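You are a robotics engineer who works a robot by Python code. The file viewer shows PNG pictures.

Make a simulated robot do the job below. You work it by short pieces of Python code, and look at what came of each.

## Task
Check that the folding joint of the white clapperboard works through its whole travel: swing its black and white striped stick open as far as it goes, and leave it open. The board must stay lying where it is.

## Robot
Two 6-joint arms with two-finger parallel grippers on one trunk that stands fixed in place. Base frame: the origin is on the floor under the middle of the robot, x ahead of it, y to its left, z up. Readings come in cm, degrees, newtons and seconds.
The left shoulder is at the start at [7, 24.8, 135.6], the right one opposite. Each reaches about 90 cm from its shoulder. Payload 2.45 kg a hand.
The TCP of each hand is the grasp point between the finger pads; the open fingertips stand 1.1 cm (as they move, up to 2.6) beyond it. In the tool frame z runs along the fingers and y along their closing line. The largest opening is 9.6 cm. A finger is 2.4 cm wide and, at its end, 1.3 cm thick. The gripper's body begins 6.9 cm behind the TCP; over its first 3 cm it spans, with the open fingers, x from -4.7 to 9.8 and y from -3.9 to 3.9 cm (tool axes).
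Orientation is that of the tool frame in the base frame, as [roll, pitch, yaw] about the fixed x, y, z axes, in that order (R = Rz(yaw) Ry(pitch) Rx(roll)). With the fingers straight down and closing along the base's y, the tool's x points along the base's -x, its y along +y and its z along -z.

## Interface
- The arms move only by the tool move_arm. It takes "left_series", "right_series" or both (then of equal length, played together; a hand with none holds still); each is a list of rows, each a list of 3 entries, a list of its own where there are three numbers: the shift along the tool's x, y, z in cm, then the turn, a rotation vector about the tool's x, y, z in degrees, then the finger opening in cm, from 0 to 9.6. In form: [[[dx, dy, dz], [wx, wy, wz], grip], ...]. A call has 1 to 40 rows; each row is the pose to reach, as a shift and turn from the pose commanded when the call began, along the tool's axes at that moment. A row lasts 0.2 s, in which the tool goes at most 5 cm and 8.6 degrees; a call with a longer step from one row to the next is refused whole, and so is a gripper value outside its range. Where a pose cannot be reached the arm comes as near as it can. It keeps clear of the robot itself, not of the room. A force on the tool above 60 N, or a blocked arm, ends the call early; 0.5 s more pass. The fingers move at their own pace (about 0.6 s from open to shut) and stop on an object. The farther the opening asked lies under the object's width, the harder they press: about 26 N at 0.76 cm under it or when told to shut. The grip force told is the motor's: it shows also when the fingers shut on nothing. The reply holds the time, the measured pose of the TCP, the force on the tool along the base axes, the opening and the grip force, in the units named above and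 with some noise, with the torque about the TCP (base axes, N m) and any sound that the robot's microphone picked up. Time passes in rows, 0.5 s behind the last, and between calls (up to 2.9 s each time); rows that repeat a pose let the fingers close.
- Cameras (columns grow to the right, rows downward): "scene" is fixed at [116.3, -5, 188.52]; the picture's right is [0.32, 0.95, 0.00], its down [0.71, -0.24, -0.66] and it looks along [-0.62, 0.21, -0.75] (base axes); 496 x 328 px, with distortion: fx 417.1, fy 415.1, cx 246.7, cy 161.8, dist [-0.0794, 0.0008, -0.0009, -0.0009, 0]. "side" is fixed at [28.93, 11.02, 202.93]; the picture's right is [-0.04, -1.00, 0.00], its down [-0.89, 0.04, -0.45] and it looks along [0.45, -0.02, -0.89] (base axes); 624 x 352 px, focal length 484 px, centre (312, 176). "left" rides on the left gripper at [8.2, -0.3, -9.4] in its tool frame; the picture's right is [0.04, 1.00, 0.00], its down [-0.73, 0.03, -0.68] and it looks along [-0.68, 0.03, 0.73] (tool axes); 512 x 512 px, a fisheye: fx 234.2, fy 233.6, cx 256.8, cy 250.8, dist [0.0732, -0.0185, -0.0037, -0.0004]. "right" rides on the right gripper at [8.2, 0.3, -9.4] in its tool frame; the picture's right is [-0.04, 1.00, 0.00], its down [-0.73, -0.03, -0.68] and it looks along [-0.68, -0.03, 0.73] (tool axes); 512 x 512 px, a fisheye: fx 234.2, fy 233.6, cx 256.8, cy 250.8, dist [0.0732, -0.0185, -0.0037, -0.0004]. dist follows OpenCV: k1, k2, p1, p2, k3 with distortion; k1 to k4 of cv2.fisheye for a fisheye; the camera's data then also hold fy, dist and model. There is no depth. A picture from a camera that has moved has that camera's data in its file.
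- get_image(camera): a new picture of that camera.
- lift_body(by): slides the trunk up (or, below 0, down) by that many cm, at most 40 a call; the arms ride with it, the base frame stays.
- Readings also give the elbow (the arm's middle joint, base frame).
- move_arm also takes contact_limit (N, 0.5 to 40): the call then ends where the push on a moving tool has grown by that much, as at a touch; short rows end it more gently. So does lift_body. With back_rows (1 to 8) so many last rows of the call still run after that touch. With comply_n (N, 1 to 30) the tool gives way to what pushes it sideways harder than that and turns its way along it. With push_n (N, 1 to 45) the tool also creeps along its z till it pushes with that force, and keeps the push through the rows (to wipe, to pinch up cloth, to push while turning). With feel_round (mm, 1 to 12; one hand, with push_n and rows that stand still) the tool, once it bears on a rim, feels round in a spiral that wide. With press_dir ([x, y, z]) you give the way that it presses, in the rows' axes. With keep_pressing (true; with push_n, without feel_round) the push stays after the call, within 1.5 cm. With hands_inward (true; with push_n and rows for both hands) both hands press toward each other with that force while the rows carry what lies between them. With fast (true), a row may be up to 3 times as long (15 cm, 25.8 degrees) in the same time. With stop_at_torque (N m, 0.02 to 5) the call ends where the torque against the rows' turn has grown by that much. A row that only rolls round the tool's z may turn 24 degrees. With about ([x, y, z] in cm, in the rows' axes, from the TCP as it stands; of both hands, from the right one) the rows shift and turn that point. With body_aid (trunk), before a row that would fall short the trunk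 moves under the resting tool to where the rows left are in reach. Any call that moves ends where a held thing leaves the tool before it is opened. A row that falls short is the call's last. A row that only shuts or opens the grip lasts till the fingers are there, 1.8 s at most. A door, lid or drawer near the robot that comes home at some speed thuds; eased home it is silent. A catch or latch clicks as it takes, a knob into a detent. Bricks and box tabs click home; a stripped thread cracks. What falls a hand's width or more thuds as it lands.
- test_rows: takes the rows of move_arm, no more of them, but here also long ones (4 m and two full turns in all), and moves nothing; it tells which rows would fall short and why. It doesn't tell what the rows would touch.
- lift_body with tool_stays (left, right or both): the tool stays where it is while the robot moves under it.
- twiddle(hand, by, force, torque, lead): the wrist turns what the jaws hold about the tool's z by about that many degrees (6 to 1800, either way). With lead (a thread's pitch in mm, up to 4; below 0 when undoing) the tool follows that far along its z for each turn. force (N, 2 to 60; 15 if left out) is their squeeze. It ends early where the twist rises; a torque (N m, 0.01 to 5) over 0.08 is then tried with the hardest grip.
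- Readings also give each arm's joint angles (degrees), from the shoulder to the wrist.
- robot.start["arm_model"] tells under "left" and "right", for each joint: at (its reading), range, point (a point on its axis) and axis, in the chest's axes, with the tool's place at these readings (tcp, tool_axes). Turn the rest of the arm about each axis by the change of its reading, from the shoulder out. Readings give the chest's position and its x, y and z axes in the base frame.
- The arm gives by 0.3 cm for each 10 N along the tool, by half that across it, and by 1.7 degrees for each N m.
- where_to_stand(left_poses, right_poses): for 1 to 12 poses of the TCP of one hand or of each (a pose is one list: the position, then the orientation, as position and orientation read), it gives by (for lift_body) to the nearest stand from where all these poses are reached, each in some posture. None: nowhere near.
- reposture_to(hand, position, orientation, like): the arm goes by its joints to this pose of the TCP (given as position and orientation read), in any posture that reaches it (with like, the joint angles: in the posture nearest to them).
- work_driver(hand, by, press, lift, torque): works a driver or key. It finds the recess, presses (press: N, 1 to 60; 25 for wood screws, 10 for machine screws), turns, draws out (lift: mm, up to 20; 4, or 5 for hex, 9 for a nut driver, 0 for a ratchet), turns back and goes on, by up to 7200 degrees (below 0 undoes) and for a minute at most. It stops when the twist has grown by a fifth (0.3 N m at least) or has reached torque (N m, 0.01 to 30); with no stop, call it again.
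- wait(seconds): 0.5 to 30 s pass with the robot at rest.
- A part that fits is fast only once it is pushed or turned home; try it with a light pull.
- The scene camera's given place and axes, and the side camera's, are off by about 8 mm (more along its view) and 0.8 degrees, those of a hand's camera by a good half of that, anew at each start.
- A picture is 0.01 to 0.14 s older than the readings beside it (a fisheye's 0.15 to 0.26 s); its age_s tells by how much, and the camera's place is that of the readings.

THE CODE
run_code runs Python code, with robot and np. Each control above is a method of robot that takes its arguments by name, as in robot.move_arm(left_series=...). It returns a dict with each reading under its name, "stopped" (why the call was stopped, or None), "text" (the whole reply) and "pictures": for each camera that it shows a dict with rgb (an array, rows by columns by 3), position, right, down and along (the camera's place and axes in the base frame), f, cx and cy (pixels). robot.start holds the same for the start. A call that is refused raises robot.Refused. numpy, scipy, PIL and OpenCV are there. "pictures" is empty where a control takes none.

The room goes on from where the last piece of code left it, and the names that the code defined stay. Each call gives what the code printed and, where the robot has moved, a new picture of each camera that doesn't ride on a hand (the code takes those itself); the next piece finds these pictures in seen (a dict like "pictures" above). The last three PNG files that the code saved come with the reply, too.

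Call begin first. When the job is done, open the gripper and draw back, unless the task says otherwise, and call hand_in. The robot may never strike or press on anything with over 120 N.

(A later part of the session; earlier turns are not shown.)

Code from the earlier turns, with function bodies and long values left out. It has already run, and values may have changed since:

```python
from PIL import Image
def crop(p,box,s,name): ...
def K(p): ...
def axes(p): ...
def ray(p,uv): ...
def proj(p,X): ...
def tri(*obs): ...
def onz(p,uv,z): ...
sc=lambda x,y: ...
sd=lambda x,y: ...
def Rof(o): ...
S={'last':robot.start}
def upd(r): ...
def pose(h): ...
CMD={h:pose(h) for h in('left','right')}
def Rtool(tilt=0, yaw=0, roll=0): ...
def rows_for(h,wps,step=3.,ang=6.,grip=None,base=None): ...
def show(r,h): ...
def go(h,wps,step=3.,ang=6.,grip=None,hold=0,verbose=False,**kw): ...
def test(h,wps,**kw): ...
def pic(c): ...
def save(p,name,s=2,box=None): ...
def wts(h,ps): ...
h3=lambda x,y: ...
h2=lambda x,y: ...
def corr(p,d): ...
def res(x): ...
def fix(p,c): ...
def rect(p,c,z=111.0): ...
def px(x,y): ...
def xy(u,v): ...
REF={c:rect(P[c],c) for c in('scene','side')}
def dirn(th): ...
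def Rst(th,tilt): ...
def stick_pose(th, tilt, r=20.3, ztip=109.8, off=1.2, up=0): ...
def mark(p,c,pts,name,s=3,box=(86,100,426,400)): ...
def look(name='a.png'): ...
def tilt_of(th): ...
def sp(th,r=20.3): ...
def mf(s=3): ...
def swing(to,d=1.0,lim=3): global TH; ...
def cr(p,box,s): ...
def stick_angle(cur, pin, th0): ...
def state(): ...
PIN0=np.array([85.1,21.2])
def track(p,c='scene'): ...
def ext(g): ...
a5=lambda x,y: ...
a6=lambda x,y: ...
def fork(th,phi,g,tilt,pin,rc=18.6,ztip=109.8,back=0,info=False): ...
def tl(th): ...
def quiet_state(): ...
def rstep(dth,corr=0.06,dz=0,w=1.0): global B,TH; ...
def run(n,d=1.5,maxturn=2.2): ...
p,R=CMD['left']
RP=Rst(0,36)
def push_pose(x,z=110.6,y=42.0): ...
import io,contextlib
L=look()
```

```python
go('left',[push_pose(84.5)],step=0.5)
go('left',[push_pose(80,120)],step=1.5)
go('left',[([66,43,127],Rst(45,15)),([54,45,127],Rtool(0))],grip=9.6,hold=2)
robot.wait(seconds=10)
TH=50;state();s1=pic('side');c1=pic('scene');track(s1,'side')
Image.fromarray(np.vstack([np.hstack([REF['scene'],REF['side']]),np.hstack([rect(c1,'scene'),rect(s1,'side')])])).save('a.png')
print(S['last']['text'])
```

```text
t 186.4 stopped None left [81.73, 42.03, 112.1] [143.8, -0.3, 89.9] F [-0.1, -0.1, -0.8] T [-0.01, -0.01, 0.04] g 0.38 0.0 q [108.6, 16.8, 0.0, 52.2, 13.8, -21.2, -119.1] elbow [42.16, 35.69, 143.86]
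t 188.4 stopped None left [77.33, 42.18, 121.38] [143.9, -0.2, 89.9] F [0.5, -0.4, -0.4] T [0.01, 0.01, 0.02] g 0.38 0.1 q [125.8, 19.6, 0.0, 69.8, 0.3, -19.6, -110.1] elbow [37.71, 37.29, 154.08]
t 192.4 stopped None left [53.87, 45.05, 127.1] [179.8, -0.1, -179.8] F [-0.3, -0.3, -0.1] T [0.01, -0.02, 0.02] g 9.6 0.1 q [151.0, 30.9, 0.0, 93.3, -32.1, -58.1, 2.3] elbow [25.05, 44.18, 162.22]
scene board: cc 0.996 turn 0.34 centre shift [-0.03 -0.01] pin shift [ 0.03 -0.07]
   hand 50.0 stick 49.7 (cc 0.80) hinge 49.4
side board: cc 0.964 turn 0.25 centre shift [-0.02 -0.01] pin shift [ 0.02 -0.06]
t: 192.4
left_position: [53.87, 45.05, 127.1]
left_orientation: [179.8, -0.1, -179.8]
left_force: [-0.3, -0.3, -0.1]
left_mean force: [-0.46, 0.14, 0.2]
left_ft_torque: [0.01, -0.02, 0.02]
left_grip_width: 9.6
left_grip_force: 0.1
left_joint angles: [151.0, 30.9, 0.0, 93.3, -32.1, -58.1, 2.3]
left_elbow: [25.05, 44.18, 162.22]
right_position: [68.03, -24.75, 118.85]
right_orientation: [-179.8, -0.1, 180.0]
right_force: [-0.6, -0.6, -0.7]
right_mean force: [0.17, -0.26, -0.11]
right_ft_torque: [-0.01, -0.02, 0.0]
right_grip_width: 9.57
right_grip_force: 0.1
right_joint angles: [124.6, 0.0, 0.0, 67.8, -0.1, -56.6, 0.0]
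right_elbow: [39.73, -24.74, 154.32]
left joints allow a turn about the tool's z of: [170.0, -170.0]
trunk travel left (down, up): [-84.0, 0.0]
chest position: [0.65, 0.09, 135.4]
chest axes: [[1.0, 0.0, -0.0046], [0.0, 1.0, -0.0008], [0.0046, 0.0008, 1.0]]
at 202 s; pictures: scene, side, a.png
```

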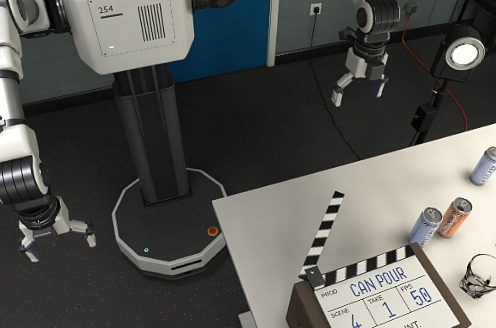

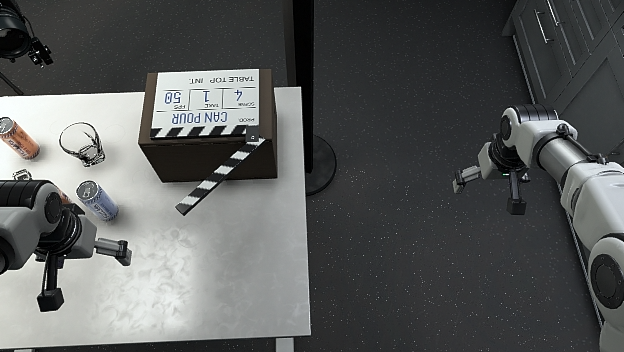

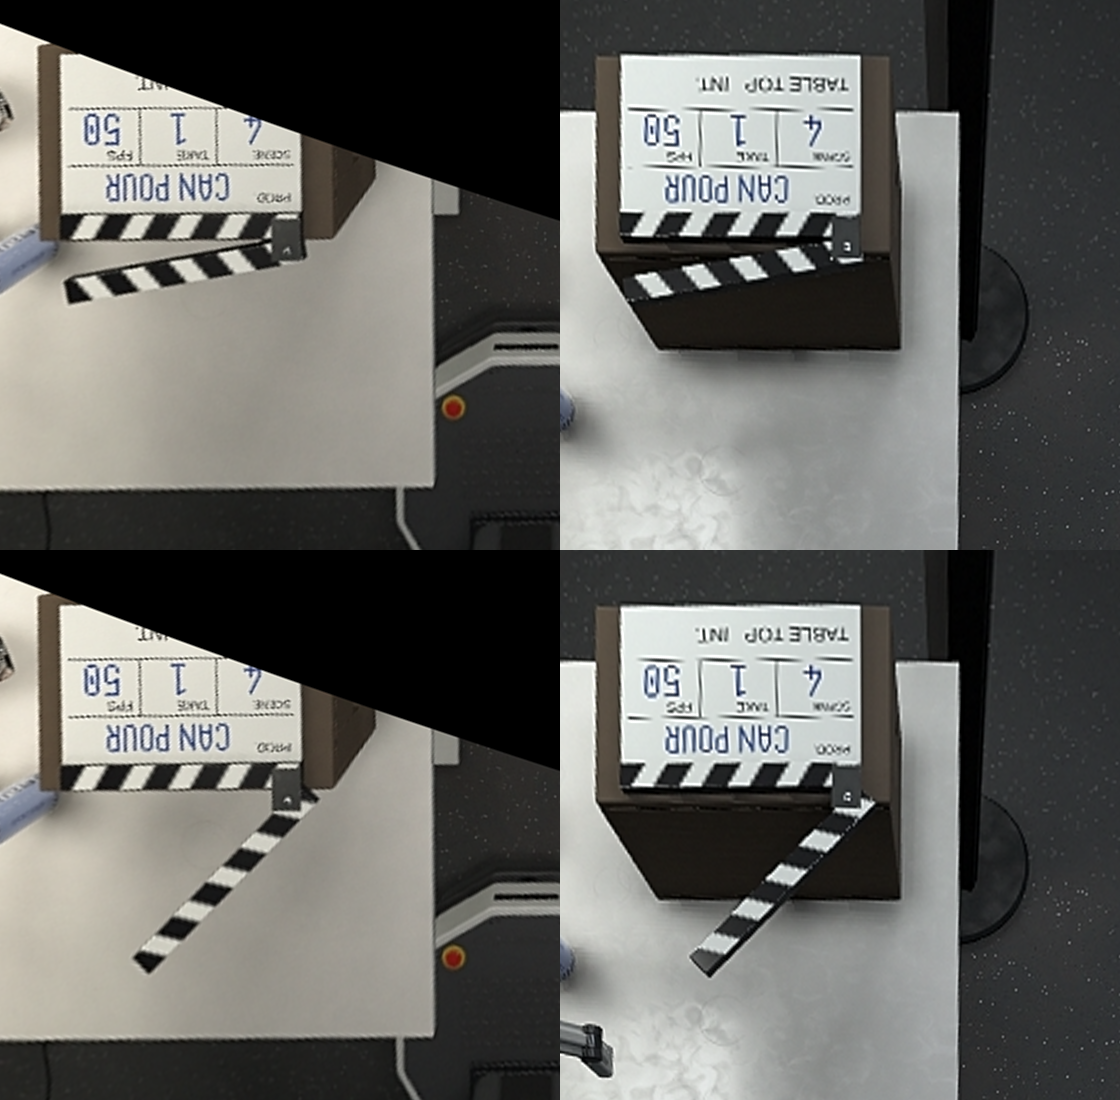

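Request:
hand_in()

```text
Handed in.
```

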